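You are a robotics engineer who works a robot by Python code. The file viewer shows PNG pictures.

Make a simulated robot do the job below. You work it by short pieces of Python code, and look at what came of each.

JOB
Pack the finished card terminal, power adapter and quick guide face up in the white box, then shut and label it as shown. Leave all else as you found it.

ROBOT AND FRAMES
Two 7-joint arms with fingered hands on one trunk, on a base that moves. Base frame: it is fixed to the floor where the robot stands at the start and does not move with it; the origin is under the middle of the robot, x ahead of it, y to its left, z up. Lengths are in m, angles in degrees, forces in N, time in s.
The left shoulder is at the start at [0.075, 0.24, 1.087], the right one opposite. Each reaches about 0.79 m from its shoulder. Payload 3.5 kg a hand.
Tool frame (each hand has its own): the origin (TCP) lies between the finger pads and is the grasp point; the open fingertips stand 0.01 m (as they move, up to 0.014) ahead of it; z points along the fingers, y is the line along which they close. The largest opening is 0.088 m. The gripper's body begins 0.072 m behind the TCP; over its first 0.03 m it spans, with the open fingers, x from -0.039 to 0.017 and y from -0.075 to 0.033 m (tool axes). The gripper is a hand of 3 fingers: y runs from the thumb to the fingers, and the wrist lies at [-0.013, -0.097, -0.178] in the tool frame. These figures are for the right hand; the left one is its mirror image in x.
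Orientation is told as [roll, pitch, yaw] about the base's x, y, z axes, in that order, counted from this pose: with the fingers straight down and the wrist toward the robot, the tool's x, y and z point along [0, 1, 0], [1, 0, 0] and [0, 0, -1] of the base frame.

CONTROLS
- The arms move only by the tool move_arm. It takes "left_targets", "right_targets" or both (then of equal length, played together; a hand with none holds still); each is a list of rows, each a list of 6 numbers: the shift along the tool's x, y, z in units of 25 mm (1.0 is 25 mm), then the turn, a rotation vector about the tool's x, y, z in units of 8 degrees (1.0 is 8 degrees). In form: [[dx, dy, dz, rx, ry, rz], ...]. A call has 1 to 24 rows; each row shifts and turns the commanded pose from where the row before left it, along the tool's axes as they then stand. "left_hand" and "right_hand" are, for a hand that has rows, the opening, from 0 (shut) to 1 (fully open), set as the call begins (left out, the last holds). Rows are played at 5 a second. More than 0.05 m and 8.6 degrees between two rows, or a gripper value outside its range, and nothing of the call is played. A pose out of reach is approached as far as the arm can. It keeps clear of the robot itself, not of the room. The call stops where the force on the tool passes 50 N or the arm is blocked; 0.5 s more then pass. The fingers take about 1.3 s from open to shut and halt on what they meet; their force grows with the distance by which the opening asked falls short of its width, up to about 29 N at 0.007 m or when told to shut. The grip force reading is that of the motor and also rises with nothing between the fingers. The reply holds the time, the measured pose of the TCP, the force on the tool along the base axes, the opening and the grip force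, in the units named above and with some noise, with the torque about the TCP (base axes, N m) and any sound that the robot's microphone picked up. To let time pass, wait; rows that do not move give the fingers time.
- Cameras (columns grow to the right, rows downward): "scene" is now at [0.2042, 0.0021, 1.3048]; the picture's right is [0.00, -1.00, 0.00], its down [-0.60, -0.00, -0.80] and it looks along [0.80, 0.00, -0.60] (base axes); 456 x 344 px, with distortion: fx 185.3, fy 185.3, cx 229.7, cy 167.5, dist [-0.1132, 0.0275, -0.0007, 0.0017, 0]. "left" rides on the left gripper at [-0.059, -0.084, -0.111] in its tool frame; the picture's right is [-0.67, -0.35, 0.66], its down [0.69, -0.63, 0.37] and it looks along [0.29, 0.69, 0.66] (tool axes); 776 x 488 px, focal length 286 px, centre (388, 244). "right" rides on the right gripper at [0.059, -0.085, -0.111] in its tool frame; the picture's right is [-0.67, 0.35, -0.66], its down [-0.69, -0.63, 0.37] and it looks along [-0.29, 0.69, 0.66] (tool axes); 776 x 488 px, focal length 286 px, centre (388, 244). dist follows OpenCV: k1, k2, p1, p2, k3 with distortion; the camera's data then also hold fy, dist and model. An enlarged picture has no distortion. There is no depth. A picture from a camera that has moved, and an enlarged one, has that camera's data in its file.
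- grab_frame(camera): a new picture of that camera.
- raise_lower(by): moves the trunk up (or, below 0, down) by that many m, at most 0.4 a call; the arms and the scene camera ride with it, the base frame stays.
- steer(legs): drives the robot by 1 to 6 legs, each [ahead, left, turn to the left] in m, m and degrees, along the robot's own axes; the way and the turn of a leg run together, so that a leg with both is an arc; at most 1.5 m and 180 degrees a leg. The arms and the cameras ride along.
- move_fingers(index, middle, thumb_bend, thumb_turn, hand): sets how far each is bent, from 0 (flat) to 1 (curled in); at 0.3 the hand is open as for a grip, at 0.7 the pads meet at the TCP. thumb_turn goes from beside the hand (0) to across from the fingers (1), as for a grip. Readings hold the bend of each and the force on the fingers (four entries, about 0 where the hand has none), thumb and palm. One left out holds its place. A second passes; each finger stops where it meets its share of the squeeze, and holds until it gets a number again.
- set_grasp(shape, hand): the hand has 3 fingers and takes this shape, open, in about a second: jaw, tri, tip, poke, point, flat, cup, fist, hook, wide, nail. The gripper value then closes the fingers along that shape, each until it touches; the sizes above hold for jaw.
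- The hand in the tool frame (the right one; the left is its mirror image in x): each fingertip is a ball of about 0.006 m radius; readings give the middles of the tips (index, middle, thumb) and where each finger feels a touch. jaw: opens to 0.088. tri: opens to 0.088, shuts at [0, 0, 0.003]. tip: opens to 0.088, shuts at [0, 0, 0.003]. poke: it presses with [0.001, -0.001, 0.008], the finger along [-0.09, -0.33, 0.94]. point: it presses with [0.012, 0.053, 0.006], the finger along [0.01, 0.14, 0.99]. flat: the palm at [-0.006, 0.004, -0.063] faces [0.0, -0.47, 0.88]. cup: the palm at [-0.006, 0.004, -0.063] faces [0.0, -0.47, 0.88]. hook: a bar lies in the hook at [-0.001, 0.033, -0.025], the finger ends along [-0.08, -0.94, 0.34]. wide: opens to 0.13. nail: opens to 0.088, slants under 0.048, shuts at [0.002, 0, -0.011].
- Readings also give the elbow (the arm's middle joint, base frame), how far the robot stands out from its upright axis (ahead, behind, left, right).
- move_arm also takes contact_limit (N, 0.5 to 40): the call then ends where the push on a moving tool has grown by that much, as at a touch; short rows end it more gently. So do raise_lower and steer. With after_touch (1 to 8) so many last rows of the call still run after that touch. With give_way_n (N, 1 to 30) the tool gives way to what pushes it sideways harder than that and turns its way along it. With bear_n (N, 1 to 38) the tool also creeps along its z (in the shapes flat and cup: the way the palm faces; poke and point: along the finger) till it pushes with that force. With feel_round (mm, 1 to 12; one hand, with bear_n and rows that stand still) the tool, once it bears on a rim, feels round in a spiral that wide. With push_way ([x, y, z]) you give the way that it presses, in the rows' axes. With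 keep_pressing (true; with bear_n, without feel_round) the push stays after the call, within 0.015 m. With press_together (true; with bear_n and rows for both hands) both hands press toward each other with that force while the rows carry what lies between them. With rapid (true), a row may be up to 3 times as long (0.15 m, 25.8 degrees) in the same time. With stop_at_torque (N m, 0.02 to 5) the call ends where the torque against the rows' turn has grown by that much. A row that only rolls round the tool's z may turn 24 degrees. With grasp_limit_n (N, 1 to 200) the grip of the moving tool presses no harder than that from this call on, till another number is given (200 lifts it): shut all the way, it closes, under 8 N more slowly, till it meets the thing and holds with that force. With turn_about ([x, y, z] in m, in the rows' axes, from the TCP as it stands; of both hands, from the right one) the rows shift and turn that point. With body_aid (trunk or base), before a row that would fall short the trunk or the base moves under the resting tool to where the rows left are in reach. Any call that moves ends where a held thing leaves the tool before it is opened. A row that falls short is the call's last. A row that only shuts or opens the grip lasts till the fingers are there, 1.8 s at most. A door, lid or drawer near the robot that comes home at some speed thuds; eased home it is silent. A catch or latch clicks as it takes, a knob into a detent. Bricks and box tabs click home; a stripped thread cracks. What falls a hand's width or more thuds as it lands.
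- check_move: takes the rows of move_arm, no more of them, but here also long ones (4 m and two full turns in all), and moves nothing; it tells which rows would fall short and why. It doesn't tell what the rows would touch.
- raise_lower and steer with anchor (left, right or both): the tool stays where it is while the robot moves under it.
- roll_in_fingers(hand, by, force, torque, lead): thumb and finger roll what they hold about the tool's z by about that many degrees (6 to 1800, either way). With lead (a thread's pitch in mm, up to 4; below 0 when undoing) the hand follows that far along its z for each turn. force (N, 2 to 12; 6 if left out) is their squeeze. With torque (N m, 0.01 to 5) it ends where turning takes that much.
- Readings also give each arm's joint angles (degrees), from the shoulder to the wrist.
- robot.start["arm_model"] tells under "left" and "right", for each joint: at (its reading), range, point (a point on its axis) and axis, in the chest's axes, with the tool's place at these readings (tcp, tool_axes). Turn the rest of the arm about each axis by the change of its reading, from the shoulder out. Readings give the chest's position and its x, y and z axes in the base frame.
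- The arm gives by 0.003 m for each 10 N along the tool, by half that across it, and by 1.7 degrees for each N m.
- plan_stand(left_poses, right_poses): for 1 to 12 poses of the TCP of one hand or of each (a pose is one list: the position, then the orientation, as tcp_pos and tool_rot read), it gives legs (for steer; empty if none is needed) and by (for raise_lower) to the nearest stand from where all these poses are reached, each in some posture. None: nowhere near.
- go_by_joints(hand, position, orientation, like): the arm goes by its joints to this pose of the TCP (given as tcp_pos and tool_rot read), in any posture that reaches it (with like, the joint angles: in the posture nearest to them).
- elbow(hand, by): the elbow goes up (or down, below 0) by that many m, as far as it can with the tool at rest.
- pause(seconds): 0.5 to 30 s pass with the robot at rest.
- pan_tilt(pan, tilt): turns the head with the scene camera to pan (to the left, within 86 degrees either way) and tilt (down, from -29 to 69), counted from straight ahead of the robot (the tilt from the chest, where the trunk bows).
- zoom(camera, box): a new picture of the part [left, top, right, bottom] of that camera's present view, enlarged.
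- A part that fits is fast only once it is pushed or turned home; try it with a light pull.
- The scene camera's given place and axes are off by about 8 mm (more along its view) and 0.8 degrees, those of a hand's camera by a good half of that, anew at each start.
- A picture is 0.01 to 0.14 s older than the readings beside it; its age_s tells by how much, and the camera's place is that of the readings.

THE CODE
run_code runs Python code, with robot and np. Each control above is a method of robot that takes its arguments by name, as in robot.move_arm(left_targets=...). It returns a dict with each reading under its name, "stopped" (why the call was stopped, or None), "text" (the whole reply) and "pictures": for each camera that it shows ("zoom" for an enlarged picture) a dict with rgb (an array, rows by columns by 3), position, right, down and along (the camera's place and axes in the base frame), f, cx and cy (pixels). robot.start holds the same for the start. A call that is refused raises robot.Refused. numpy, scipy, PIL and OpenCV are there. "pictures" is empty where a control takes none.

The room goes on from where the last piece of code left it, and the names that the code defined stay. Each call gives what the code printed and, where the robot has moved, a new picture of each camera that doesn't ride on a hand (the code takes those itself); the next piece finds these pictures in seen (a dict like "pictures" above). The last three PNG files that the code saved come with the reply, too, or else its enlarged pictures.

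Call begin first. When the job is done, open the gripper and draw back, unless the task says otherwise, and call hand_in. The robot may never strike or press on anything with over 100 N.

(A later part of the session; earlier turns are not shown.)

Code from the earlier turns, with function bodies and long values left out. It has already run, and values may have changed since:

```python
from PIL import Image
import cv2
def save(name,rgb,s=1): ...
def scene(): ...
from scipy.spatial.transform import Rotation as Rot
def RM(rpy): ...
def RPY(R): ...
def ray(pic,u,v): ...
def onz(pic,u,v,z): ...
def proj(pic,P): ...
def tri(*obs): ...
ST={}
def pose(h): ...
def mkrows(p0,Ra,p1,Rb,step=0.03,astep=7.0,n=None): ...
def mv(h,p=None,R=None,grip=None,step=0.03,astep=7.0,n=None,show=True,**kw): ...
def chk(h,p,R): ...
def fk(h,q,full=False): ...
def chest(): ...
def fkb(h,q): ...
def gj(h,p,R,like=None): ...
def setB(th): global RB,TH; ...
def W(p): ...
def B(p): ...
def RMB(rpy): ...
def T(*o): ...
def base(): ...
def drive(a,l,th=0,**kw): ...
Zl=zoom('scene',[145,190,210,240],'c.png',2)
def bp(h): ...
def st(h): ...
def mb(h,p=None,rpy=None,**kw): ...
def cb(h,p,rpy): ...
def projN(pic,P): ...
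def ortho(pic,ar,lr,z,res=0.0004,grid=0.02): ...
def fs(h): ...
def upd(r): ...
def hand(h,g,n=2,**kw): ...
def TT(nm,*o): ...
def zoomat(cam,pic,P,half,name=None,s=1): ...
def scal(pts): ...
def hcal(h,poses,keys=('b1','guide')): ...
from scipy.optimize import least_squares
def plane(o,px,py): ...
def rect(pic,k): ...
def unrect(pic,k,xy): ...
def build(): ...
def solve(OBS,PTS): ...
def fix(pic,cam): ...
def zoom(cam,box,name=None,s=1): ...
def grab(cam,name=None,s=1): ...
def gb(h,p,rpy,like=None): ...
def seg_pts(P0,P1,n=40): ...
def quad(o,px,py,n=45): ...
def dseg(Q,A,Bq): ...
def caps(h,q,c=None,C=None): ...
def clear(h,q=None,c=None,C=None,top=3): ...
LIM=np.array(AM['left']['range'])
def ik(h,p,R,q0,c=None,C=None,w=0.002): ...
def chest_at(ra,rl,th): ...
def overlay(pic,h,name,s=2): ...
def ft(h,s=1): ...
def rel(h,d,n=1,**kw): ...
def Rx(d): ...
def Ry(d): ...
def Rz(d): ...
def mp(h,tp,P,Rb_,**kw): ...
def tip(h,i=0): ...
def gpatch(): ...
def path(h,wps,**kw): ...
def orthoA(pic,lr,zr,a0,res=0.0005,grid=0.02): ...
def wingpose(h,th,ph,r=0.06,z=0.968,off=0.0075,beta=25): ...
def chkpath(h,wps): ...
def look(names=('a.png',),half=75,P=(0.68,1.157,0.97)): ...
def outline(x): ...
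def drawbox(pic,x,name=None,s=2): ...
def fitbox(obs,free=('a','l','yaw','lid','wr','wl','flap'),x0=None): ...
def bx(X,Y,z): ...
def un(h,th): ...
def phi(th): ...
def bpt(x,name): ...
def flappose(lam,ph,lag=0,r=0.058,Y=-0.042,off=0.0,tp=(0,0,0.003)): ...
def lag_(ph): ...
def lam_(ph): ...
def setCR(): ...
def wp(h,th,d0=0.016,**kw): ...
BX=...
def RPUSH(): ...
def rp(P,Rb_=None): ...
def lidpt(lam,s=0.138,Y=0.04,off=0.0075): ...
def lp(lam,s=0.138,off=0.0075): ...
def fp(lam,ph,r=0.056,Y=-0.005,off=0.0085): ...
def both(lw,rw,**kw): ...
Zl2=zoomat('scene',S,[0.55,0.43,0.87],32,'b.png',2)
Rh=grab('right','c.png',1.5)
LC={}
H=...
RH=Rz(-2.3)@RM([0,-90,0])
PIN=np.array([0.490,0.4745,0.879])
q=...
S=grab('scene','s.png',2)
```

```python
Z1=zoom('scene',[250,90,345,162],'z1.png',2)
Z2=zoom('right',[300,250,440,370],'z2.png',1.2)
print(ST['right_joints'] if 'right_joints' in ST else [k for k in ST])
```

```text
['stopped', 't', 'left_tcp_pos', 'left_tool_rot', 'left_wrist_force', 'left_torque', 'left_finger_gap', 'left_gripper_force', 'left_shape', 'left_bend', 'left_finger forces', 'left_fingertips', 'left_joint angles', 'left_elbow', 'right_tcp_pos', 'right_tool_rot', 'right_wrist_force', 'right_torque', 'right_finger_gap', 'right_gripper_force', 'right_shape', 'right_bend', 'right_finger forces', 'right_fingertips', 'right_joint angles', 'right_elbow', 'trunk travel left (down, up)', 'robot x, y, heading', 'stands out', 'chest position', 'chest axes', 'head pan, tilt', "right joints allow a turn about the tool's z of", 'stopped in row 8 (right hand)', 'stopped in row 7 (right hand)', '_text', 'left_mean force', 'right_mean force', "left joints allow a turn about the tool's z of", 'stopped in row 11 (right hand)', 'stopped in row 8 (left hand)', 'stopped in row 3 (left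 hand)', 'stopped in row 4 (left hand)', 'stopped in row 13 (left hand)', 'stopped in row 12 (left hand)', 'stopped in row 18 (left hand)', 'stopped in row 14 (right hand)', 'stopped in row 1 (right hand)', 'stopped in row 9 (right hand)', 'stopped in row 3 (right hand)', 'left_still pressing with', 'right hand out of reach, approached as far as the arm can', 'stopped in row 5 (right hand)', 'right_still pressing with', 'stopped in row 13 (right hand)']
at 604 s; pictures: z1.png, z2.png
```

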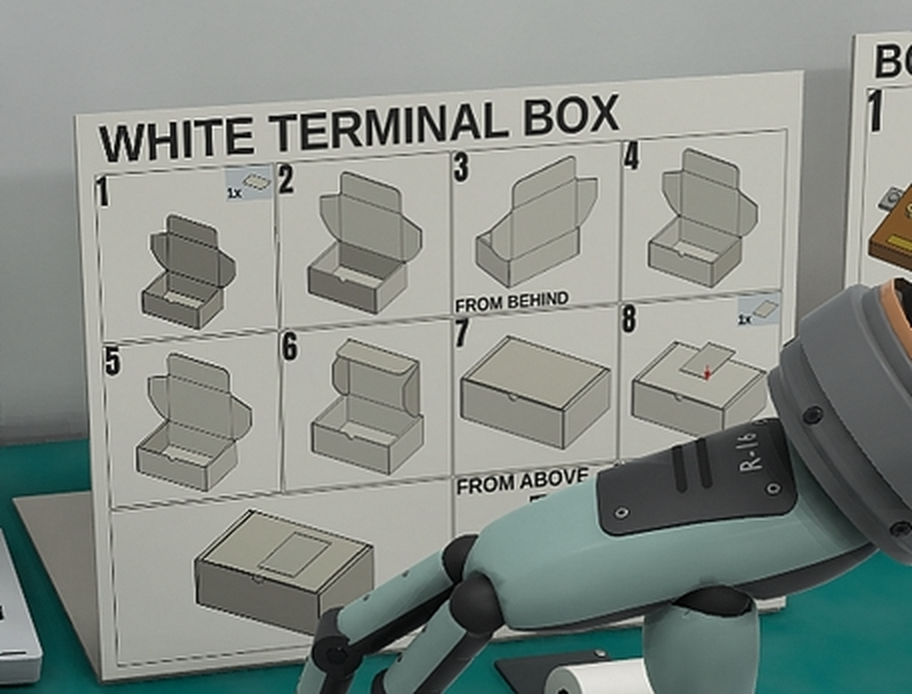

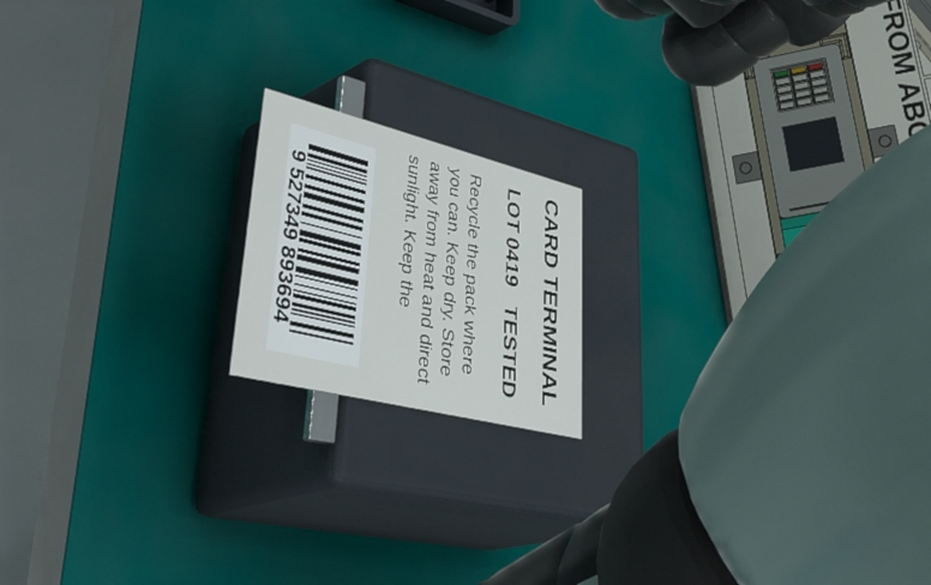

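```python
RH=Rz(-2.3)@RM([0,-90,0]);PIN=np.array([0.490,0.4745,0.879])
print(RH.round(3))
print(ST['right_joint angles'])
chkpath('right',[([0.40,0.42,1.0],Rz(10)@RM([0,-45,0]),12),(PIN-[0.07,0,-0.02],RH,10)])
q=np.array(ST['right_joint angles'])
p0,R0_=pose('right');p0=B(p0);R0_=RB.T@R0_
from scipy.spatial.transform import Slerp
wps=[(p0,R0_),(np.array([0.40,0.42,1.0]),Rz(10)@RM([0,-45,0])),(PIN-[0.07,0,-0.02],RH),(PIN,RH)]
for (pa,Ra_),(pb,Rb_) in zip(wps[:-1],wps[1:]):
    sl=Slerp([0,1],Rot.from_matrix([Ra_,Rb_]))
    for t in np.linspace(0.25,1,4):
        q,e=ik('right',pa+(pb-pa)*t,RB@sl(t).as_matrix(),q)
        c=caps('right',q)
        print(q.round(0),round(e,4),'elbow',c['fore'][0].round(2),'wrist',c['fore'][1].round(2))
```

```text
[[ 0.04   0.     0.999]
 [ 0.999 -0.    -0.04 ]
 [ 0.     1.    -0.   ]]
[62.7, 93.8, -44.8, 118.5, 133.5, -68.3, -2.2]
right hand would fall short: row 10, 11, 12 (row 10: joint 4 at its end (1 is at the shoulder); short by 0.004 m and 3.0 degrees; another posture of the arm reaches the last pose; with body_aid the robot looks for a place from which the rows are in reach)
[ 54. 102. -46. 129. 111. -39.   4.] 0.0 elbow [0.09 0.13 1.25] wrist [0.32 0.31 1.22]
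[ 10.  91.  -6. 137.  70. -39.  38.] 0.0 elbow [0.07 0.12 1.18] wrist [0.27 0.32 1.17]
[  1.  65.  -1. 144.  43. -53.  51.] 0.0 elbow [0.04 0.15 1.04] wrist [0.24 0.34 1.11]
[ -7.  29.  -0. 144.  26. -50.  32.] 0.0391 elbow [-0.02  0.27  0.91] wrist [0.21 0.37 1.05]
[-13.  15.  -6. 138.   6. -27.  20.] 0.0 elbow [-0.06  0.34  0.89] wrist [0.21 0.4  0.99]
[-17.   4.  -7. 126.  -7.   1.   7.] 0.0 elbow [-0.07  0.4   0.89] wrist [0.21 0.42 0.93]
[-16.  -4.  -7. 112. -14.  28.  -6.] 0.0 elbow [-0.06  0.44  0.89] wrist [0.22 0.44 0.86]
[-10.  -8.  -5.  95. -19.  55. -19.] 0.0 elbow [-0.03  0.46  0.88] wrist [0.24 0.47 0.8 ]
[ -7.  -8.  -3.  91. -19.  56. -20.] 0.0 elbow [-0.02  0.46  0.88] wrist [0.26 0.47 0.8 ]
[ -3.  -7.  -2.  87. -19.  56. -20.] 0.0 elbow [0.   0.46 0.88] wrist [0.28 0.47 0.79]
[  1.  -7.  -1.  83. -18.  58. -21.] 0.0 elbow [0.02 0.46 0.88] wrist [0.29 0.47 0.79]
[  5.  -7.   1.  78. -18.  59. -21.] 0.0 elbow [0.04 0.45 0.88] wrist [0.31 0.47 0.78]
at 604 s; pictures: scene
```

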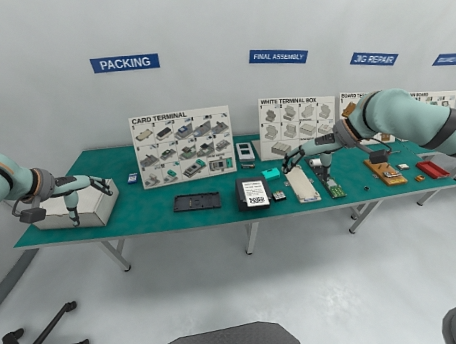

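```python
wp=[([0.46,0.42,1.03],Rz(10)@RM([0,-45,0]),12),(PIN-[0.07,0,-0.03],RH,10)]
chkpath('right',wp)
r=path('right',wp,right_hand=0.35)
print(ST['right_joint angles']);fs('right')
Rp=grab('right','r.png',1.3)
S=grab('scene','s.png',2)
```

```text
every row is in reach
code15:5: UserWarning: Gimbal lock detected. Setting third angle to zero since it is not possible to uniquely determine all angles.
  p,e=bp(h)
right B [0.4184 0.474  0.9093] rpy [ -2.3 -90.    0. ] F [ 0.2 -0.5  0.9] gap 0.0319 gf 0.1 j [  5  30 -44  99 -98 -79 152] stop None
[4.7, 30.3, -43.6, 99.1, -97.5, -78.9, 151.6]
 touch None ff [0.0, 0.0, 0.1, 0.0, 0.1, 0.0] tips [[0.0056, 0.0218, 0.0031], [-0.009, 0.0204, 0.003], [-0.0004, -0.0223, 0.0021]] bend [0.56, 0.56, 0.56, 1.0] tq [-0.05, 0.0, 0.01]
at 609 s; pictures: scene, r.png, s.png
```

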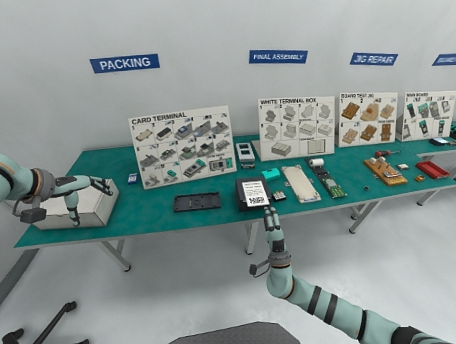

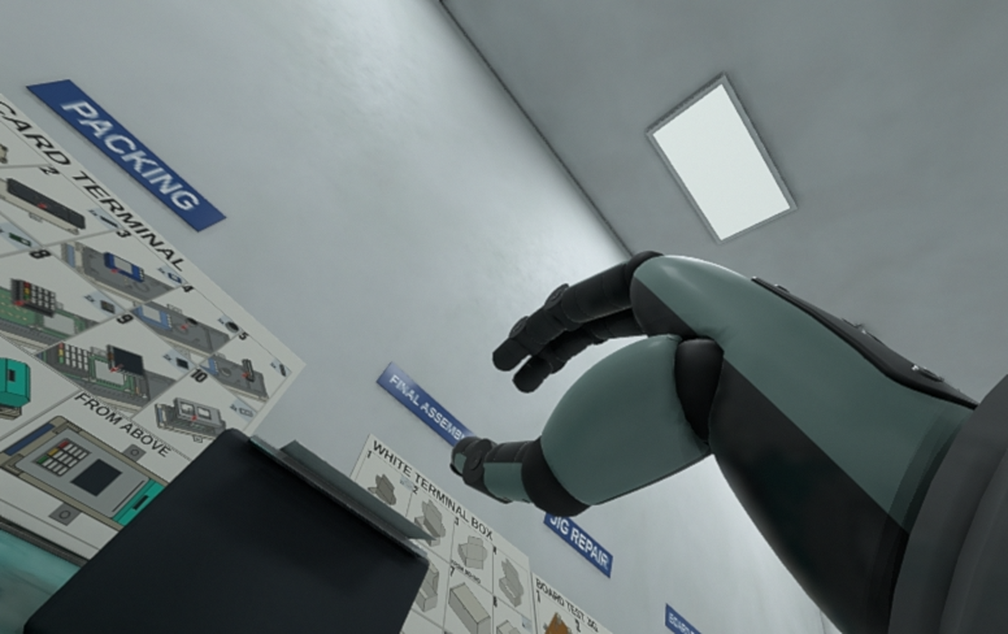

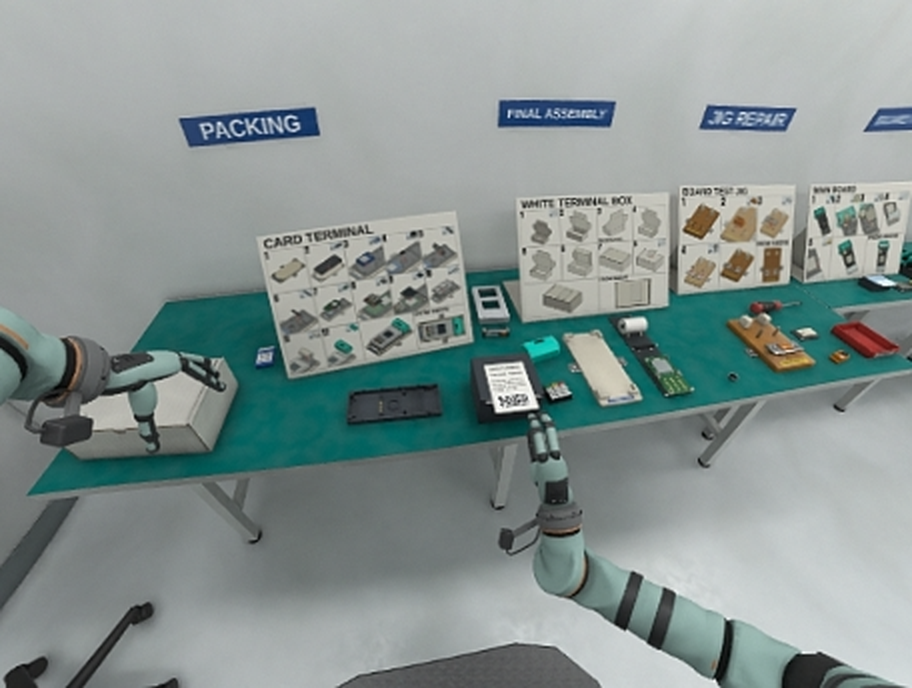

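```python
import warnings;warnings.filterwarnings('ignore')
Za=zoom('right',[170,290,370,440],'za.png',1.2)
mb('right',PIN-[0.04,0,0],RH,step=0.015)
Rp=grab('right')
Zb=zoomat('right',Rp,PIN,110)
def mark(pic,pts,name,s=1.2):
    im=cv2.resize(pic['rgb'],None,fx=s,fy=s,interpolation=cv2.INTER_CUBIC).copy()
    for P in pts:
        u,v=proj(pic,W(P));cv2.circle(im,(int(u*s),int(v*s)),4,(255,0,0),1)
    Image.fromarray(im).save(name)
from PIL import Image
print(LC)
LCp=[np.r_[c[:2],0.879] for c in (LC.values() if isinstance(LC,dict) else LC)]
mark(Zb,LCp+[tip('right',i) for i in range(3)],'zb.png')
mark(Za,LCp,'za.png')
Zc=zoom('scene',[225,165,295,218]);mark(Zc,LCp+[tip('right',i) for i in range(3)],'zc.png',2)
print(ST['right_joint angles'])
```

```text
right B [0.4509 0.4754 0.8795] rpy [ -2.2 -90.    0. ] F [-0.   0.3  0.3] gap 0.0319 gf 0.2 j [ 10  26 -43  87 -98 -81 159] stop None
{'TL': array([0.5928, 0.508 , 0.8796]), 'TR': array([0.5899, 0.4324, 0.8781]), 'BR': array([0.4754, 0.4375, 0.8788]), 'BL': array([0.4788, 0.5124, 0.8803])}
[9.8, 26.4, -43.2, 86.8, -98.4, -81.4, 158.9]
at 611 s; pictures: scene, zb.png, za.png, zc.png
```

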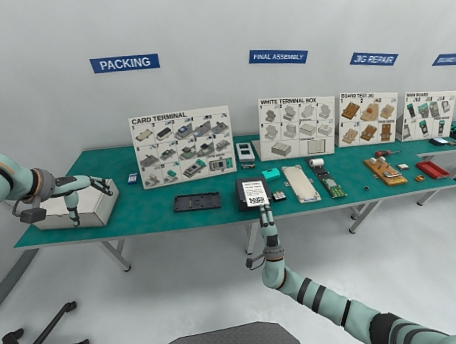

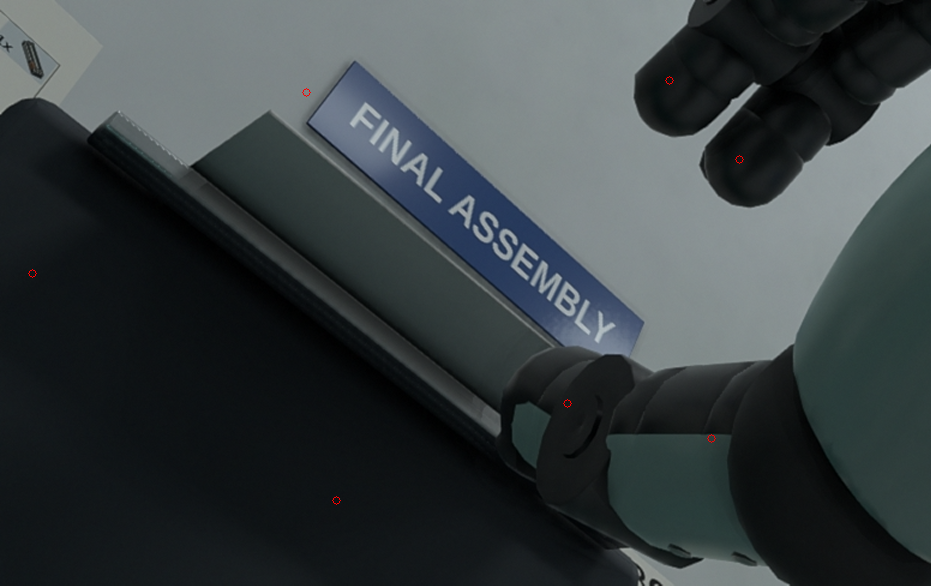

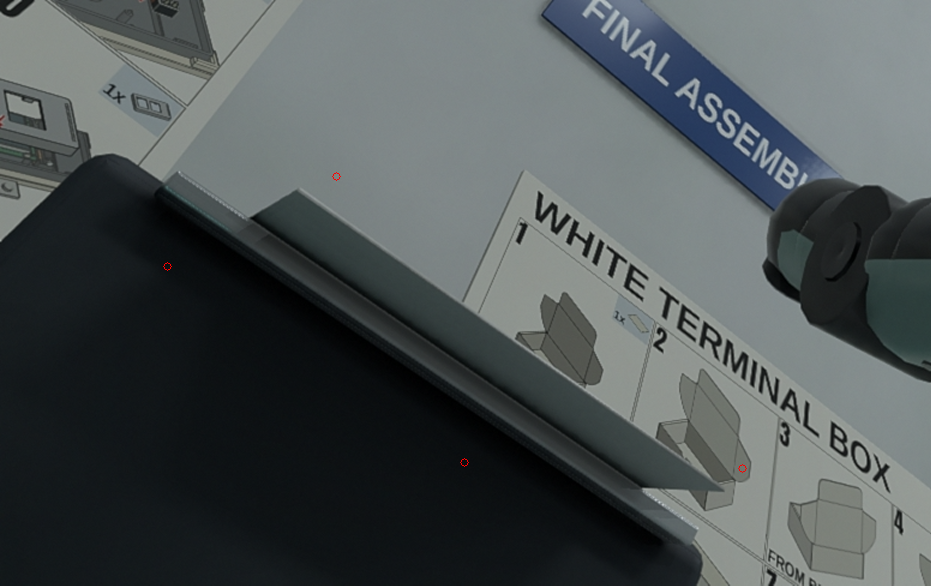

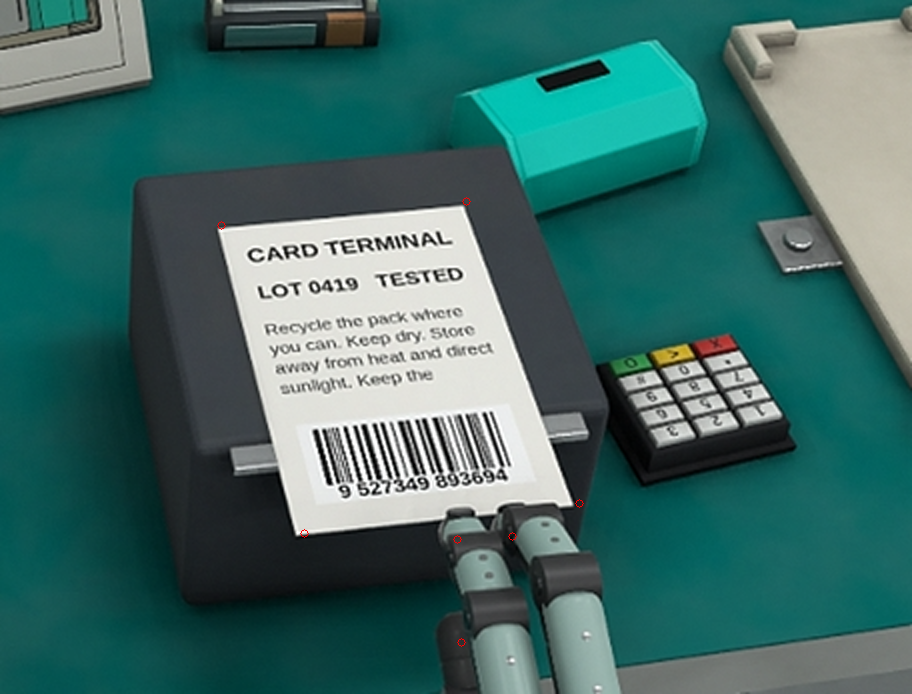

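```python
bl=TT('BL',(Za,1.2,299,189),(Zb,1.2,269,111),(Zc,2,296,535),(Z2,1.2,265,88))
br=TT('BR',(Za,1.2,724,490),(Zc,2,574,504),(Z2,1.2,230,375))
TT('BL hand only',(Za,1.2,299,189),(Zb,1.2,269,111),(Z2,1.2,265,88))
TT('BR hand only',(Za,1.2,724,490),(Z2,1.2,230,375))
tl=TT('TL',(Zc,2,218,226),(Z2,1.2,583,189))
tr=TT('TR',(Zc,2,464,206),(Z2,1.2,582,438))
TT('barL',(Za,1.2,178,171),(Zb,1.2,119,111),(Z2,1.2,338,76))
print(np.linalg.norm(bl-br),np.linalg.norm(tl-bl),np.linalg.norm(tr-br),np.linalg.norm(tl-tr))
```

```text
BL [0.4814 0.5145 0.8757] [0.0002, 0.0007, 0.0006, 0.001]
BR [0.4776 0.438  0.876 ] [0.0005, 0.0003, 0.0007]
BL hand only [0.4817 0.5147 0.8758] [0.0001, 0.0008, 0.0008]
BR hand only [0.4776 0.4382 0.8759] [0.0006, 0.0006]
TL [0.5944 0.5088 0.8781] [0.0004, 0.0004]
TR [0.5902 0.4331 0.8778] [0.0006, 0.0006]
barL [0.5055 0.5254 0.8744] [0.0005, 0.0007, 0.0003]
0.07655431695369275 0.11315878825308065 0.11266384856945963 0.07587181994080278
at 611 s; pictures: none, as the robot has not moved
```

```python
RH=Rz(-2.7)@RM([0,-90,0]);PIN=np.array([0.4885,0.4758,0.876])
mb('right',PIN-[0.03,0,0],RH,n=2)
mb('right',PIN,RH,step=0.008,contact_limit=2.5)
hand('right',0.12,4)
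Rp=grab('right')
Zb=zoomat('right',Rp,PIN,100)
mark(Zb,[bl,br]+[tip('right',i) for i in range(3)],'zb.png')
Zc=zoom('scene',[225,165,295,218]);mark(Zc,[bl,br,tl,tr],'zc.png',2)
F0=ft('right')
```

```text
right B [0.4579 0.4749 0.8764] rpy [ -2.8 -90.    0. ] F [-0.2 -0.4 -0.2] gap 0.0319 gf 0.0 j [ 11  26 -43  85 -98 -82 159] stop None
right B [0.4893 0.4741 0.876 ] rpy [-43.8 -89.9  41. ] F [ 0.3 -0.9  0.2] gap 0.0319 gf 0.0 j [ 15  24 -42  79 -98 -81 161] stop None
right B [0.4891 0.4741 0.8761] rpy [-30.5 -89.9  27.7] F [0.6 0.  0.8] gap 0.0101 gf 0.1 j [ 15  24 -42  79 -98 -81 161] stop None
 touch None ff [0.1, 0.1, 0.0, 0.1, 0.0, 0.0] tips [[0.0045, 0.0113, 0.0026], [-0.0082, 0.0108, 0.0045], [-0.0002, -0.0113, 0.0012]] bend [0.65, 0.65, 0.65, 1.0] tq [-0.01, -0.01, -0.01]
F [ 0.17 -0.47  0.2 ] T [ 0.01  -0.003 -0.03 ] r [0.05  0.025 0.014] [0.4891 0.4741 0.8761]
at 616 s; pictures: scene, zb.png, zc.png
```

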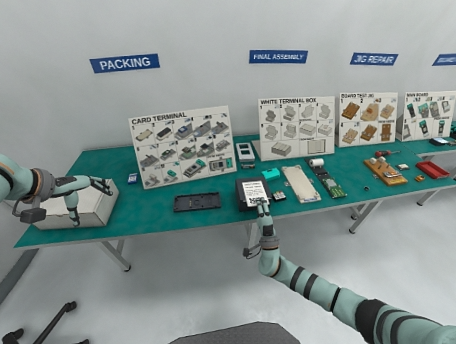

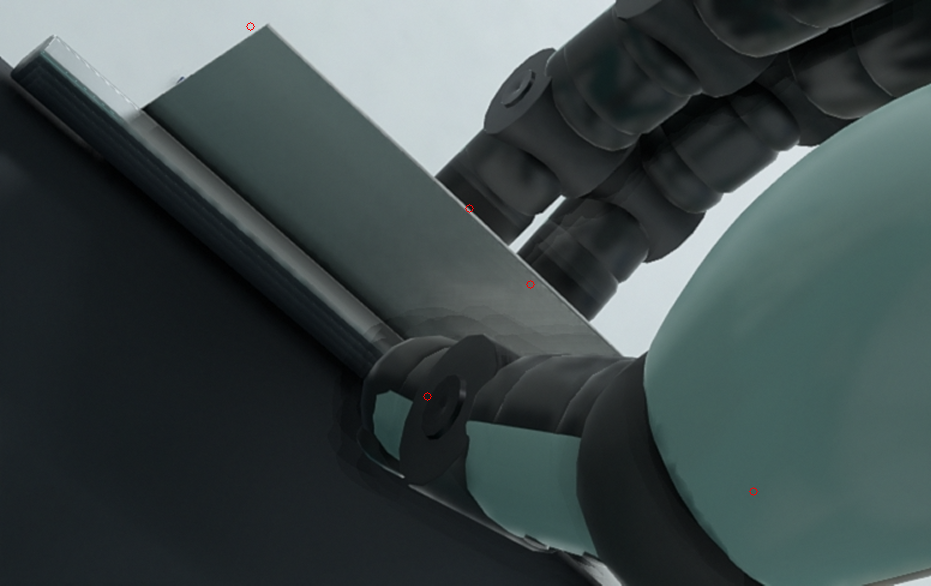

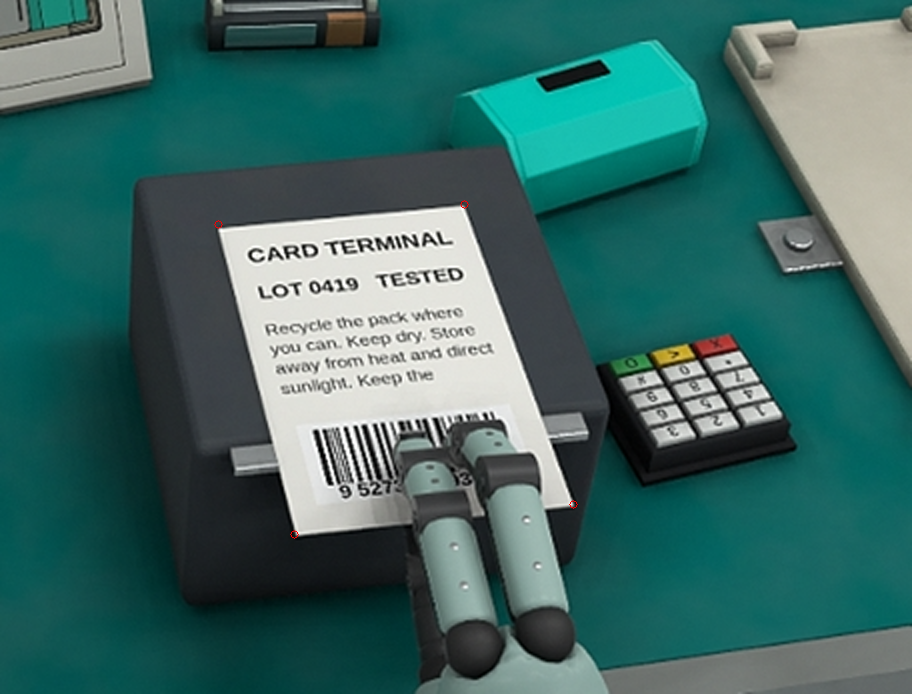

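```python
rel('right',[0,0.0012,0])
r=hand('right',0.0,5,grasp_limit_n=15)
print(r['text'][:1500])
F1=ft('right')
Rp=grab('right')
Zb=zoomat('right',Rp,PIN,100)
mark(Zb,[bl,br]+[tip('right',i) for i in range(3)],'zb.png')
Zc=zoom('scene',[225,165,295,218]);mark(Zc,[bl,br,tl,tr],'zc.png',2)
```

```text
right B [0.4878 0.477  0.8756] rpy [-37.4 -89.9  34.8] F [-0.4 -0.1 -0.7] gap 0.0105 gf 0.1 j [ 15  24 -42  79 -98 -81 161] stop None
right B [0.4885 0.4765 0.877 ] rpy [ 117.8  -89.9 -120.7] F [ 0.8 -3.2  3.5] gap 0.0002 gf 14.8 j [ 15  24 -42  79 -98 -81 161] stop None
 touch [[0.01, -0.0002, 0.0027], [-0.0078, -0.0012, 0.0035], [0.0006, -0.001, 0.0017]] ff [13.2, 4.4, 0.1, 0.0, 13.8, 0.0] tips [[0.0097, 0.0025, 0.0033], [-0.0071, 0.0024, 0.0027], [0.0008, -0.0051, 0.002]] bend [0.7, 0.71, 0.71, 1.0] tq [0.09, 0.0, -0.05]
t: 618.0
left_tcp_pos: [0.1403, 1.0073, 1.0404]
left_tool_rot: [0.3, 0.1, -13.5]
left_wrist_force: [0.0, -0.3, -1.3]
left_mean force: [0.15, 0.05, -0.14]
left_torque: [0.0, -0.01, 0.04]
left_finger_gap: 0.082
left_gripper_force: 0.0
left_shape: jaw
left_bend: [0.31, 0.3, 0.34, 0.97]
left_finger forces: [0.0, 0.0, 0.0, 0.1, 0.0, 0.0]
left_fingertips: [[-0.006, 0.0479, 0.0032], [0.0086, 0.0497, 0.0029], [-0.0008, -0.0499, 0.0005]]
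left_joint angles: [35.3, 75.2, -12.8, 125.1, 102.2, -88.1, 45.9]
left_elbow: [-0.1928, 1.1657, 1.1262]
right_tcp_pos: [0.3331, 0.5956, 0.877]
right_tool_rot: [117.8, -89.9, -104.2]
right_wrist_force: [1.7, -2.8, 3.5]
right_mean force: [0.73, -0.54, 1.38]
right_torque: [0.09, 0.0, -0.05]
right_finger_gap: 0.0002
right_gripper_force: 14.8
right_shape: jaw
right_bend: [0.7, 0.71, 0.71, 1.0]
right_finger forces: [13.2, 4.4, 0.1, 0.0, 13.8, 0.0]
right_fingertips: [[0.0097, 0.0025, 0.0033], [-0.0071, 0.0024, 0.0027], [0.0008, -0.0051, 0.002]]
right_touch: [[0.01, -0.0002, 0.0027], [-0.0078, -0.0012, 0.0035], [0.0006, -0.001, 0.0017]]
right_joint angles: [15.3, 23.8, -42.1, 79.1, -97.7, -80.8, 161.0]
right_elbow: [0.0005, 0.3351, 0.8977]
right joints allow a turn about the tool's z of: [10.0, -90.0]
trunk travel left (down, up): [-0.255, 0.2]
robot x, y, heading: [-0.2064, 0.6296, 16.8]
stands out: [0.523, 0.257, 0.589, 0.417]
chest position: [-0.2037, 0.6259, 1.1794]
chest axes: [[0.9534, 0.2818, -0.1078], [-0.2835, 0.959, 0.0], [0.1033, 0.0306, 0.9942]]
h
F [2.89 0.6  2.5 ] T [-0.044 -0.008  0.02 ] r [ 0.002 -0.011  0.   ] [0.4896 0.4777 0.8764]
at 619 s; pictures: scene, zb.png, zc.png
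```

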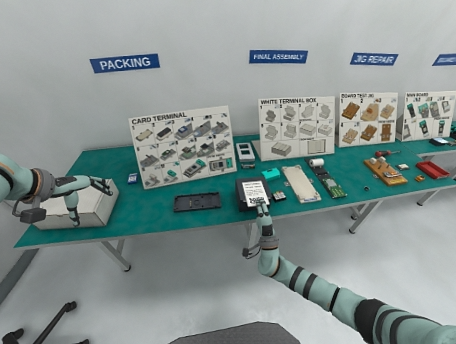

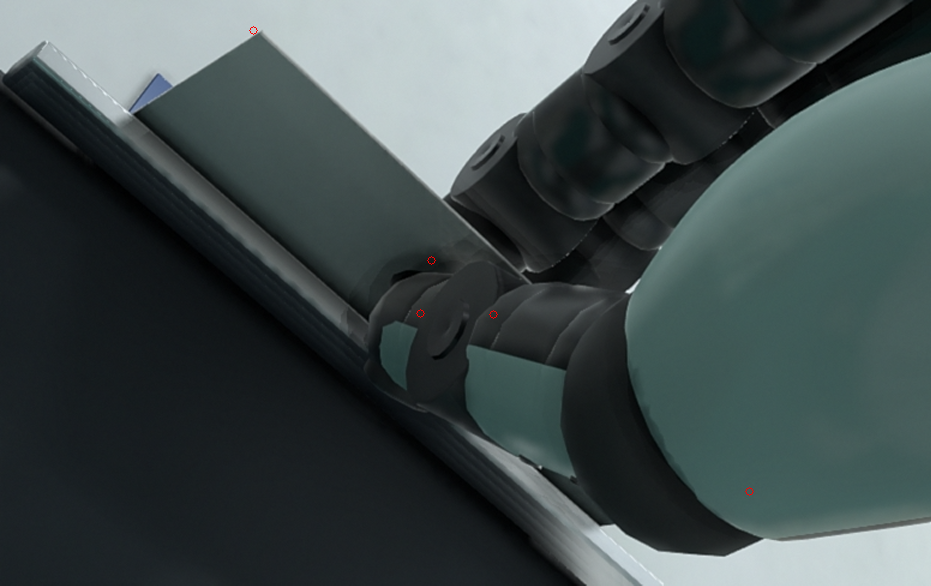

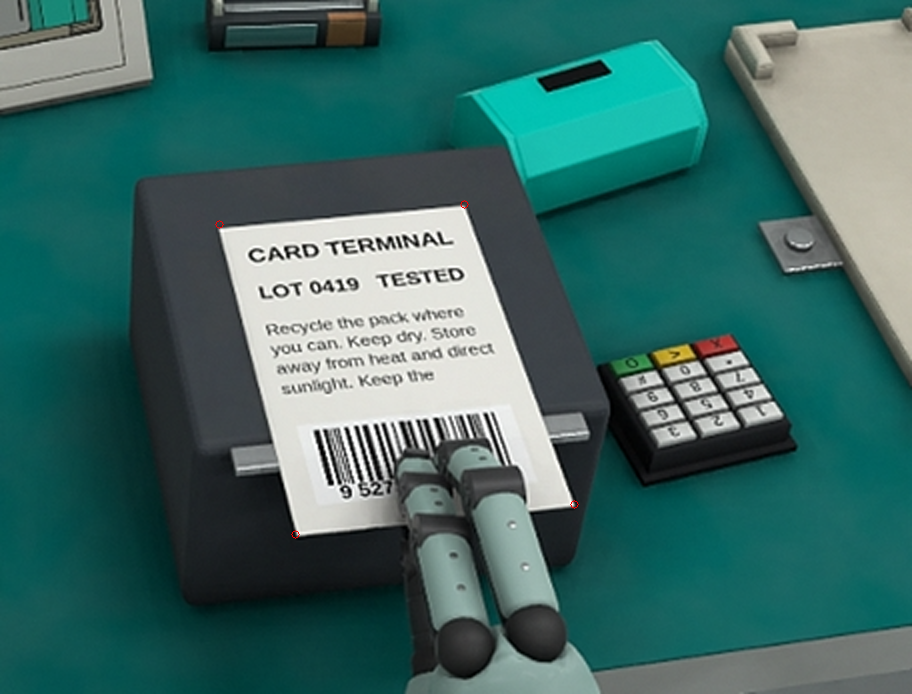

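```python
for k in range(4):
    r=rel('right',[-0.002,0,0.0012],n=1,contact_limit=8)
    ft('right',0.5);fs('right')
    if r['stopped']: print(r['stopped']);break
    print([l for l in r['text'].split('\n') if 'sound' in l or 'heard' in l])
Rp=grab('right')
Zb=zoomat('right',Rp,PIN,130)
mark(Zb,[bl,br]+[tip('right',i) for i in range(3)],'zb.png')
Zc=zoom('scene',[225,165,295,218]);mark(Zc,[bl,br,tl,tr],'zc.png',2)
```

```text
right B [0.4875 0.4754 0.8769] rpy [-42.4 -89.9  39.6] F [0.4 0.2 0.1] gap 0.0002 gf 15.1 j [ 15  24 -42  80 -98 -81 161] stop None
F [ 0.3 -0.4  0.7] T [-0.016  0.015 -0.02 ] r [-0.004 -0.007 -0.003] [0.4878 0.4754 0.8768]
 touch [[0.001, 0.0009, 0.0028], [-0.0082, 0.0003, 0.0026], [0.0, -0.0009, 0.0019]] ff [10.1, 5.3, 0.1, 0.0, 13.9, 0.0] tips [[0.0016, 0.0029, 0.003], [-0.0088, 0.0035, 0.0034], [0.0004, -0.0044, 0.0015]] bend [0.71, 0.71, 0.71, 1.0] tq [-0.02, 0.01, -0.02]
[]
right B [0.4847 0.4779 0.8797] rpy [-41.6 -89.9  38.6] F [ 0.2 -0.3  0. ] gap 0.0002 gf 15.6 j [ 15  24 -42  81 -98 -80 160] stop None
F [-0.81 -0.28 -0.4 ] T [ 0.011 -0.034  0.02 ] r [-0.022  0.013  0.034] [0.4847 0.4779 0.8797]
 touch [[0.0024, -0.0002, 0.0032], [-0.0084, -0.0003, 0.0032], [-0.0009, -0.0007, 0.0028]] ff [9.4, 5.2, 0.1, 0.0, 13.6, 0.0] tips [[0.0016, 0.0029, 0.003], [-0.0088, 0.0035, 0.0034], [0.0004, -0.0044, 0.0015]] bend [0.71, 0.71, 0.71, 1.0] tq [0.02, -0.03, 0.02]
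[]
right B [0.4834 0.4774 0.8792] rpy [-43.8 -89.9  40.9] F [-0.3 -0.2  0.1] gap 0.0002 gf 15.2 j [ 14  24 -42  81 -98 -80 160] stop None
F [0.1 0.7 0.7] T [-0.006 -0.019 -0.02 ] r [-0.001 -0.002  0.002] [0.4834 0.4773 0.8794]
 touch [[0.002, 0.0006, 0.0023], [-0.0085, -0.0011, 0.0029], [-0.0013, -0.0015, 0.002]] ff [9.4, 5.1, 0.1, 0.0, 13.8, 0.1] tips [[0.0016, 0.0029, 0.003], [-0.0088, 0.0035, 0.0034], [-0.0029, -0.0056, 0.002]] bend [0.71, 0.71, 0.71, 1.0] tq [0.0, -0.02, -0.02]
[]
right B [0.48   0.4774 0.8815] rpy [-23.9 -89.9  21.2] F [ 0.7 -0.2  1. ] gap 0.0002 gf 15.0 j [ 14  25 -42  82 -98 -80 159] stop None
F [-0.51 -0.68  0.2 ] T [-0.009 -0.029  0.   ] r [ 0.007 -0.002  0.012] [0.4801 0.4775 0.8814]
 touch [[0.0027, 0.0002, 0.0037], [-0.0089, -0.001, 0.0028], [-0.001, -0.0007, 0.0019]] ff [8.8, 4.9, 0.0, 0.1, 13.8, 0.1] tips [[0.0016, 0.0029, 0.003], [-0.01, 0.0035, 0.0028], [-0.0029, -0.0056, 0.002]] bend [0.71, 0.71, 0.71, 1.0] tq [0.0, -0.03, 0.0]
[]
at 624 s; pictures: scene, zb.png, zc.png
```

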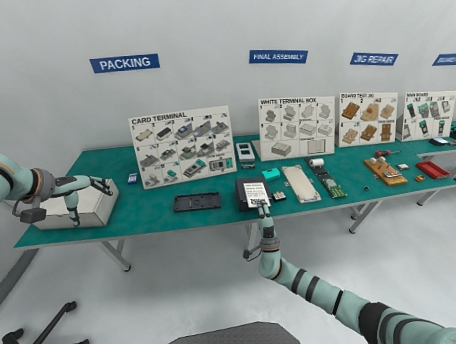

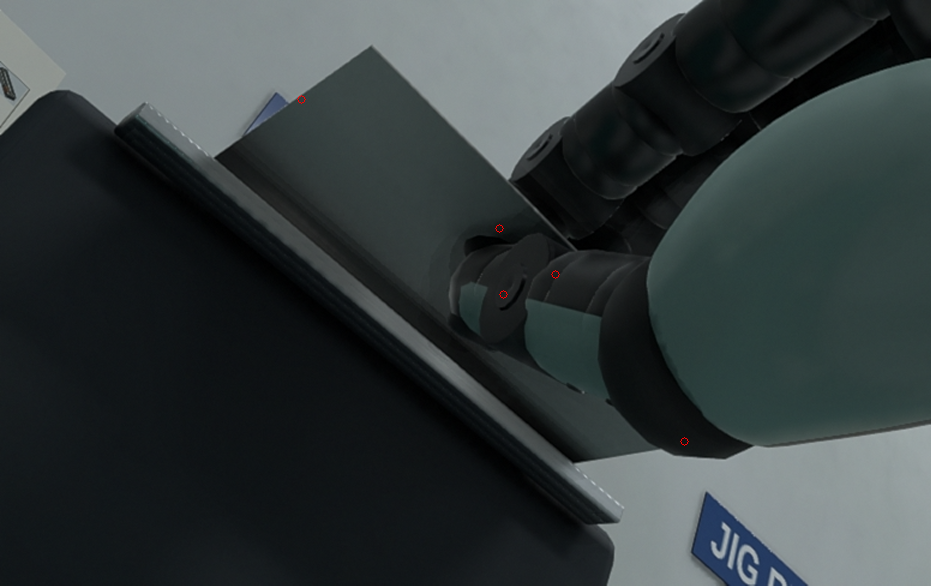

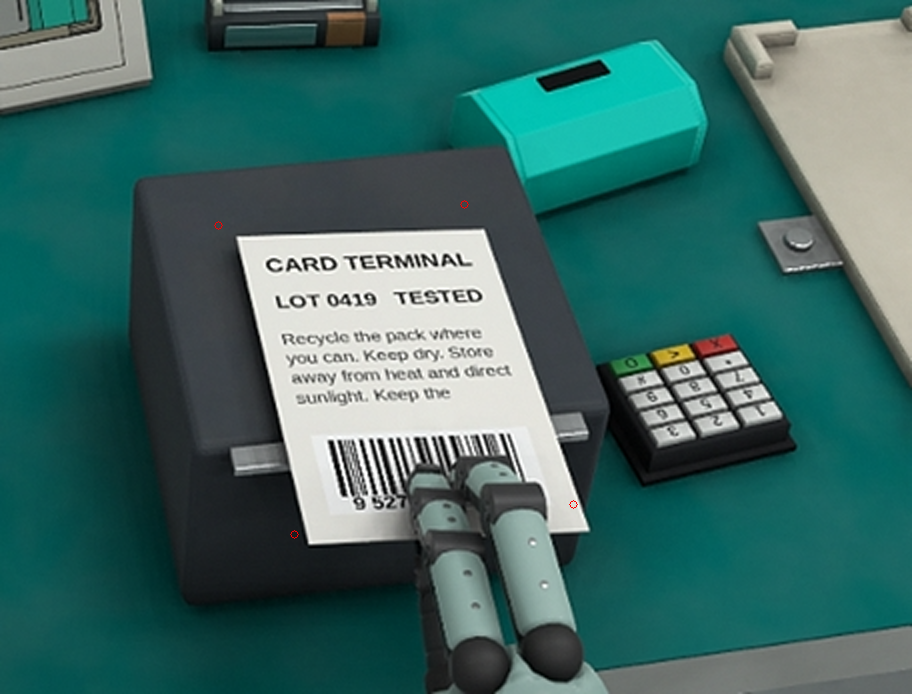

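```python
mb('right',[0.47,0.477,0.90],RH,step=0.006)
mb('right',[0.46,0.477,0.96],RH,step=0.012)
fs('right')
Rp=grab('right')
Zr=zoom('right',[190,130,520,440],'zr.png',1.2)
Sp=grab('scene');c=bp('right')[0]+[0.045,0,0]
Zs=zoomat('scene',Sp,c,35,'zs.png',2)
Lp=grab('left');Zl=zoomat('left',Lp,c,60,'zl.png',1.2);print(Zl is None)
```

```text
right B [0.4705 0.4751 0.8983] rpy [-20.3 -89.8  17.7] F [ 0.5 -0.   0.3] gap 0.0002 gf 14.7 j [ 12  27 -42  89 -97 -78 155] stop None
right B [0.4607 0.4777 0.9614] rpy [-133.   -89.8  130.2] F [0.1 0.1 0.1] gap 0.0002 gf 15.0 j [ 10  31 -40 104 -92 -70 141] stop None
 touch [[0.0019, 0.0011, 0.002], [-0.0067, 0.0003, 0.0014], [-0.0004, -0.0011, 0.0024]] ff [9.4, 6.2, 0.0, 0.0, 14.4, 0.0] tips [[0.0017, 0.0038, 0.0027], [-0.0083, 0.0028, 0.0011], [-0.0017, -0.0031, 0.0017]] bend [0.71, 0.71, 0.71, 1.0] tq [-0.01, 0.0, -0.02]
True
at 626 s; pictures: scene, zr.png, zs.png
```

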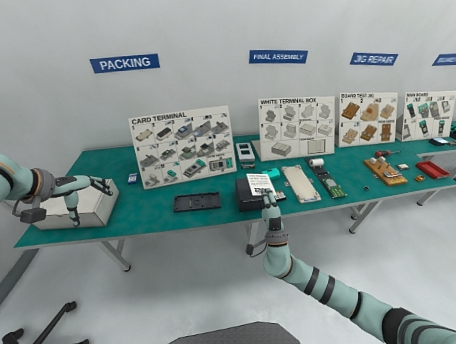

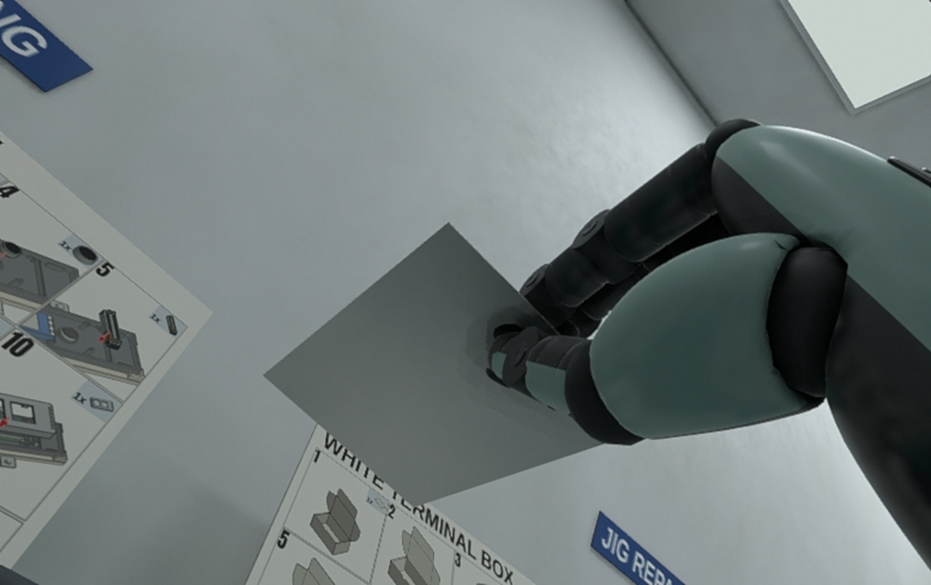

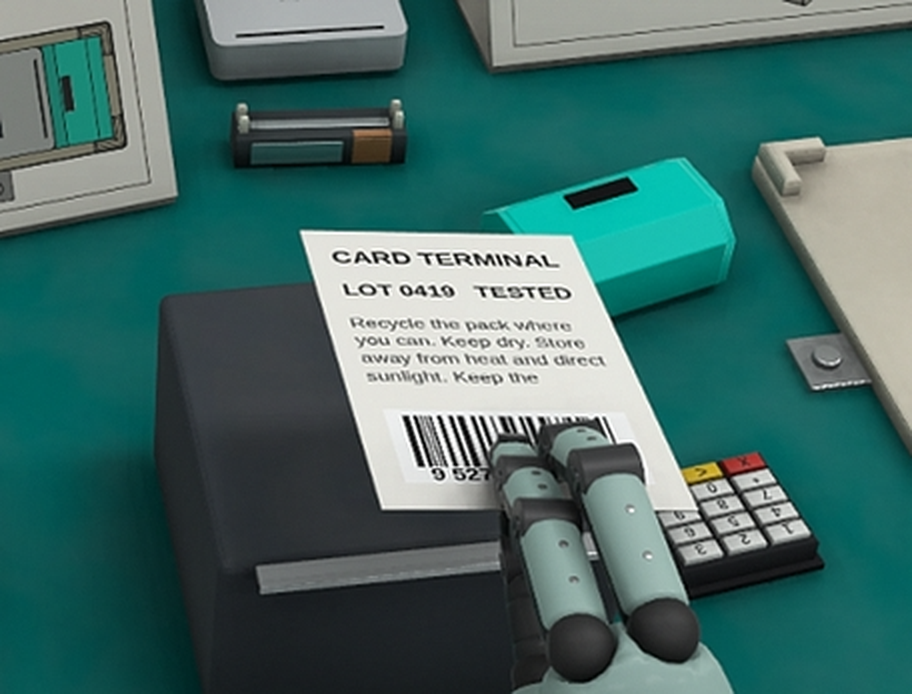

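```python
LW,LH=0.0758,0.1135
LM={'TL':[LH/2,LW/2,0],'TR':[LH/2,-LW/2,0],'BL':[-LH/2,LW/2,0],'BR':[-LH/2,-LW/2,0]}
def fitlabel(obs,x0,size=False):
    def f(x):
        Rm=Rot.from_euler('xyz',x[3:6],degrees=True).as_matrix();res=[]
        for pic,s,k,u,v in obs:
            m=np.array(LM[k],float)
            if size: m=m*np.array([x[6],x[7],1])
            P=x[:3]+Rm@m;uu,vv=proj(pic,W(P));d=(W(P)-pic['position'])@pic['along']
            res+=[(uu-u/s)*d/pic['f']*1000,(vv-v/s)*d/pic['f']*1000]
        return np.array(res)
    s=least_squares(f,np.r_[x0,[1,1]] if size else x0,x_scale=[.001]*3+[1]*3+([0.01]*2 if size else []));print('label',s.x.round(4),'res mm',s.fun.round(1));return s.x
def labtool(x):
    p,Rt=pose('right');p=B(p);Rt=RB.T@Rt
    Rm=Rot.from_euler('xyz',x[3:6],degrees=True).as_matrix()
    return Rt.T@(x[:3]-p),Rt.T@Rm
obs=[(Zr,1.2,'BL',448,223),(Zr,1.2,'TL',263,375),(Zr,1.2,'TR',423,503),(Zs,2,'TL',301,230),(Zs,2,'TR',573,235),(Zs,2,'BL',381,510),(Zs,2,'BR',699,510)]
x=fitlabel(obs,np.r_[c,0,0,0]);fitlabel(obs,x,True)
LT=labtool(x);print(LT[0].round(4));print(LT[1].round(3))
```

```text
label [ 0.5053  0.471   0.9549  3.9408  8.5404 -5.6549] res mm [ 0.1  0.1  1.6  0.4 -1.5 -0.4  0.3  0.9  0.3 -0.1 -0.4  0.2 -0.5 -0.4]
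label [ 0.5054  0.4708  0.9548  4.0254  8.4688 -5.5703  1.0042  1.0138] res mm [-0.1 -0.2  1.2  0.1 -1.3  0.  -0.2  0.6  0.7 -0.3 -0.6  0.3  0.2 -0.3]
[-0.0045 -0.0066  0.0449]
[[-0.049  0.996 -0.079]
 [-0.151  0.07   0.986]
 [ 0.987  0.06   0.147]]
at 626 s; pictures: none, as the robot has not moved
```

```python
print(BX)
print(robot.start['arm_model']['right'] if False else LIM.T)
def handfor(Pfar,yaw,tilt,LT):
    # label far-edge centre at Pfar, tilted nose-down by tilt -> TCP pose
    Rl=Rz(yaw)@Ry(tilt);cen=np.array(Pfar)-Rl@np.array([LH/2,0,0])
    Rt=Rl@LT[1].T;return cen-Rt@LT[0],Rt
Pf=bx(-0.026,-0.0195,0.885);print(Pf)
c0,C0=chest()
for ra,rl in((0.0,1.13),(0.04,1.14),(-0.02,1.15)):
    cc=c0+W([ra-base()[0][0],rl-base()[0][1],0])
    for tilt in(20,30):
        p,Rt=handfor(Pf,-3.8,tilt,LT)
        q,e=ik('right',p,RB@Rt,ST['right_joint angles'],cc,C0);cp=caps('right',q,cc,C0)
        print(ra,rl,tilt,p.round(3),q.round(0),round(e,4),cp['fore'][0].round(2),cp['fore'][1].round(2))
    for e_ in([0,0,-60],[0,0,-90],[0,-20,-60],[0,-20,-80]):
        q,e=ik('left',Pf,RMB(e_),ST['left_joint angles'],cc,C0);cp=caps('left',q,cc,C0)
        print('  L',e_,q.round(0),round(e,4),cp['fore'][0].round(2),cp['fore'][1].round(2),cp['cam'][0].round(2))
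```

```text
{'a': 0.7045, 'l': np.float64(1.152316977833751), 'yaw': np.float64(-3.7883971051039778), 'lid': 97.3, 'wr': np.float64(92.18601435904353), 'wl': np.float64(92.24240570317086), 'flap': 80.5, 'front': 3.5, 'back': 1.0}
[[ -66.  -23. -147.    2. -164. -164. -172.]
 [ 170.  147.  147.  144.  164.  164.  172.]]
[0.6773 1.1346 0.885 ]
0.0 1.13 20 [0.581 1.143 0.92 ] [ 34.   1. -44.  67. -89. -65. 131.] 0.0 [0.2  0.92 0.92] [0.39 1.13 0.86]
0.0 1.13 30 [0.589 1.143 0.936] [ 34.   3. -43.  78. -71. -58. 110.] 0.0 [0.2  0.91 0.92] [0.39 1.13 0.91]
  L [0, 0, -60] [ 86.   8. -83.  11. 141. -53. -41.] 0.0993 [0.35 1.29 1.12] [0.62 1.23 1.06] [0.57 1.18 0.99]
  L [0, 0, -90] [ 86.   9. -84.  11. 152. -62. -69.] 0.3109 [0.35 1.3  1.12] [0.62 1.24 1.06] [0.57 1.21 0.98]
  L [0, -20, -60] [ 71.   9. -19.  24.  96. -57. -52.] 0.0001 [0.34 1.33 1.07] [0.61 1.27 1.02] [0.57 1.21 0.96]
  L [0, -20, -80] [ 81.  12. -74.  11. 164. -60. -77.] 0.2047 [0.35 1.32 1.1 ] [0.62 1.28 1.02] [0.57 1.23 0.96]
0.04 1.14 20 [0.581 1.143 0.92 ] [ 27.   4. -47.  78. -88. -65. 126.] 0.0 [0.2  0.91 0.9 ] [0.39 1.13 0.86]
0.04 1.14 30 [0.589 1.143 0.936] [ 27.   6. -46.  88. -69. -60. 106.] 0.0 [0.21 0.9  0.9 ] [0.39 1.13 0.91]
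  L [0, 0, -60] [ 72.  11. -34.  37.  85. -70. -17.] 0.0 [0.38 1.34 1.08] [0.64 1.22 1.06] [0.58 1.18 1.  ]
  L [0, 0, -90] [ 87.   8. -83.  11. 153. -71. -64.] 0.1395 [0.39 1.3  1.13] [0.66 1.24 1.06] [0.6  1.22 0.99]
  L [0, -20, -60] [ 59.  15. -27.  53.  88. -56. -31.] 0.0 [0.35 1.39 1.02] [0.61 1.27 1.02] [0.57 1.21 0.96]
  L [0, -20, -80] [ 80.  11. -65.  11. 157. -70. -71.] 0.0281 [0.39 1.33 1.1 ] [0.66 1.29 1.02] [0.59 1.24 0.96]
-0.02 1.15 20 [0.581 1.143 0.92 ] [ 36.   3. -43.  65. -88. -64. 134.] 0.0 [0.19 0.93 0.92] [0.39 1.13 0.86]
-0.02 1.15 30 [0.589 1.143 0.936] [ 36.   5. -42.  76. -70. -56. 112.] 0.0 [0.19 0.92 0.92] [0.39 1.13 0.91]
  L [0, 0, -60] [ 86.   6. -86.  11. 140. -45. -42.] 0.2236 [0.32 1.3  1.12] [0.59 1.23 1.05] [0.55 1.18 0.98]
  L [0, 0, -90] [ 86.   7. -85.  11. 150. -54. -71.] 0.4293 [0.32 1.31 1.12] [0.6  1.24 1.06] [0.55 1.21 0.97]
  L [0, -20, -60] [ 83.   9. -95.  11. -22.  42.  88.] 0.0993 [0.32 1.32 1.1 ] [0.59 1.27 1.02] [0.55 1.2  0.96]
  L [0, -20, -80] [ 83.  10. -93.  11. -24.  50.  71.] 0.3179 [0.32 1.33 1.1 ] [0.59 1.28 1.02] [0.55 1.22 0.95]
at 626 s; pictures: none, as the robot has not moved
```

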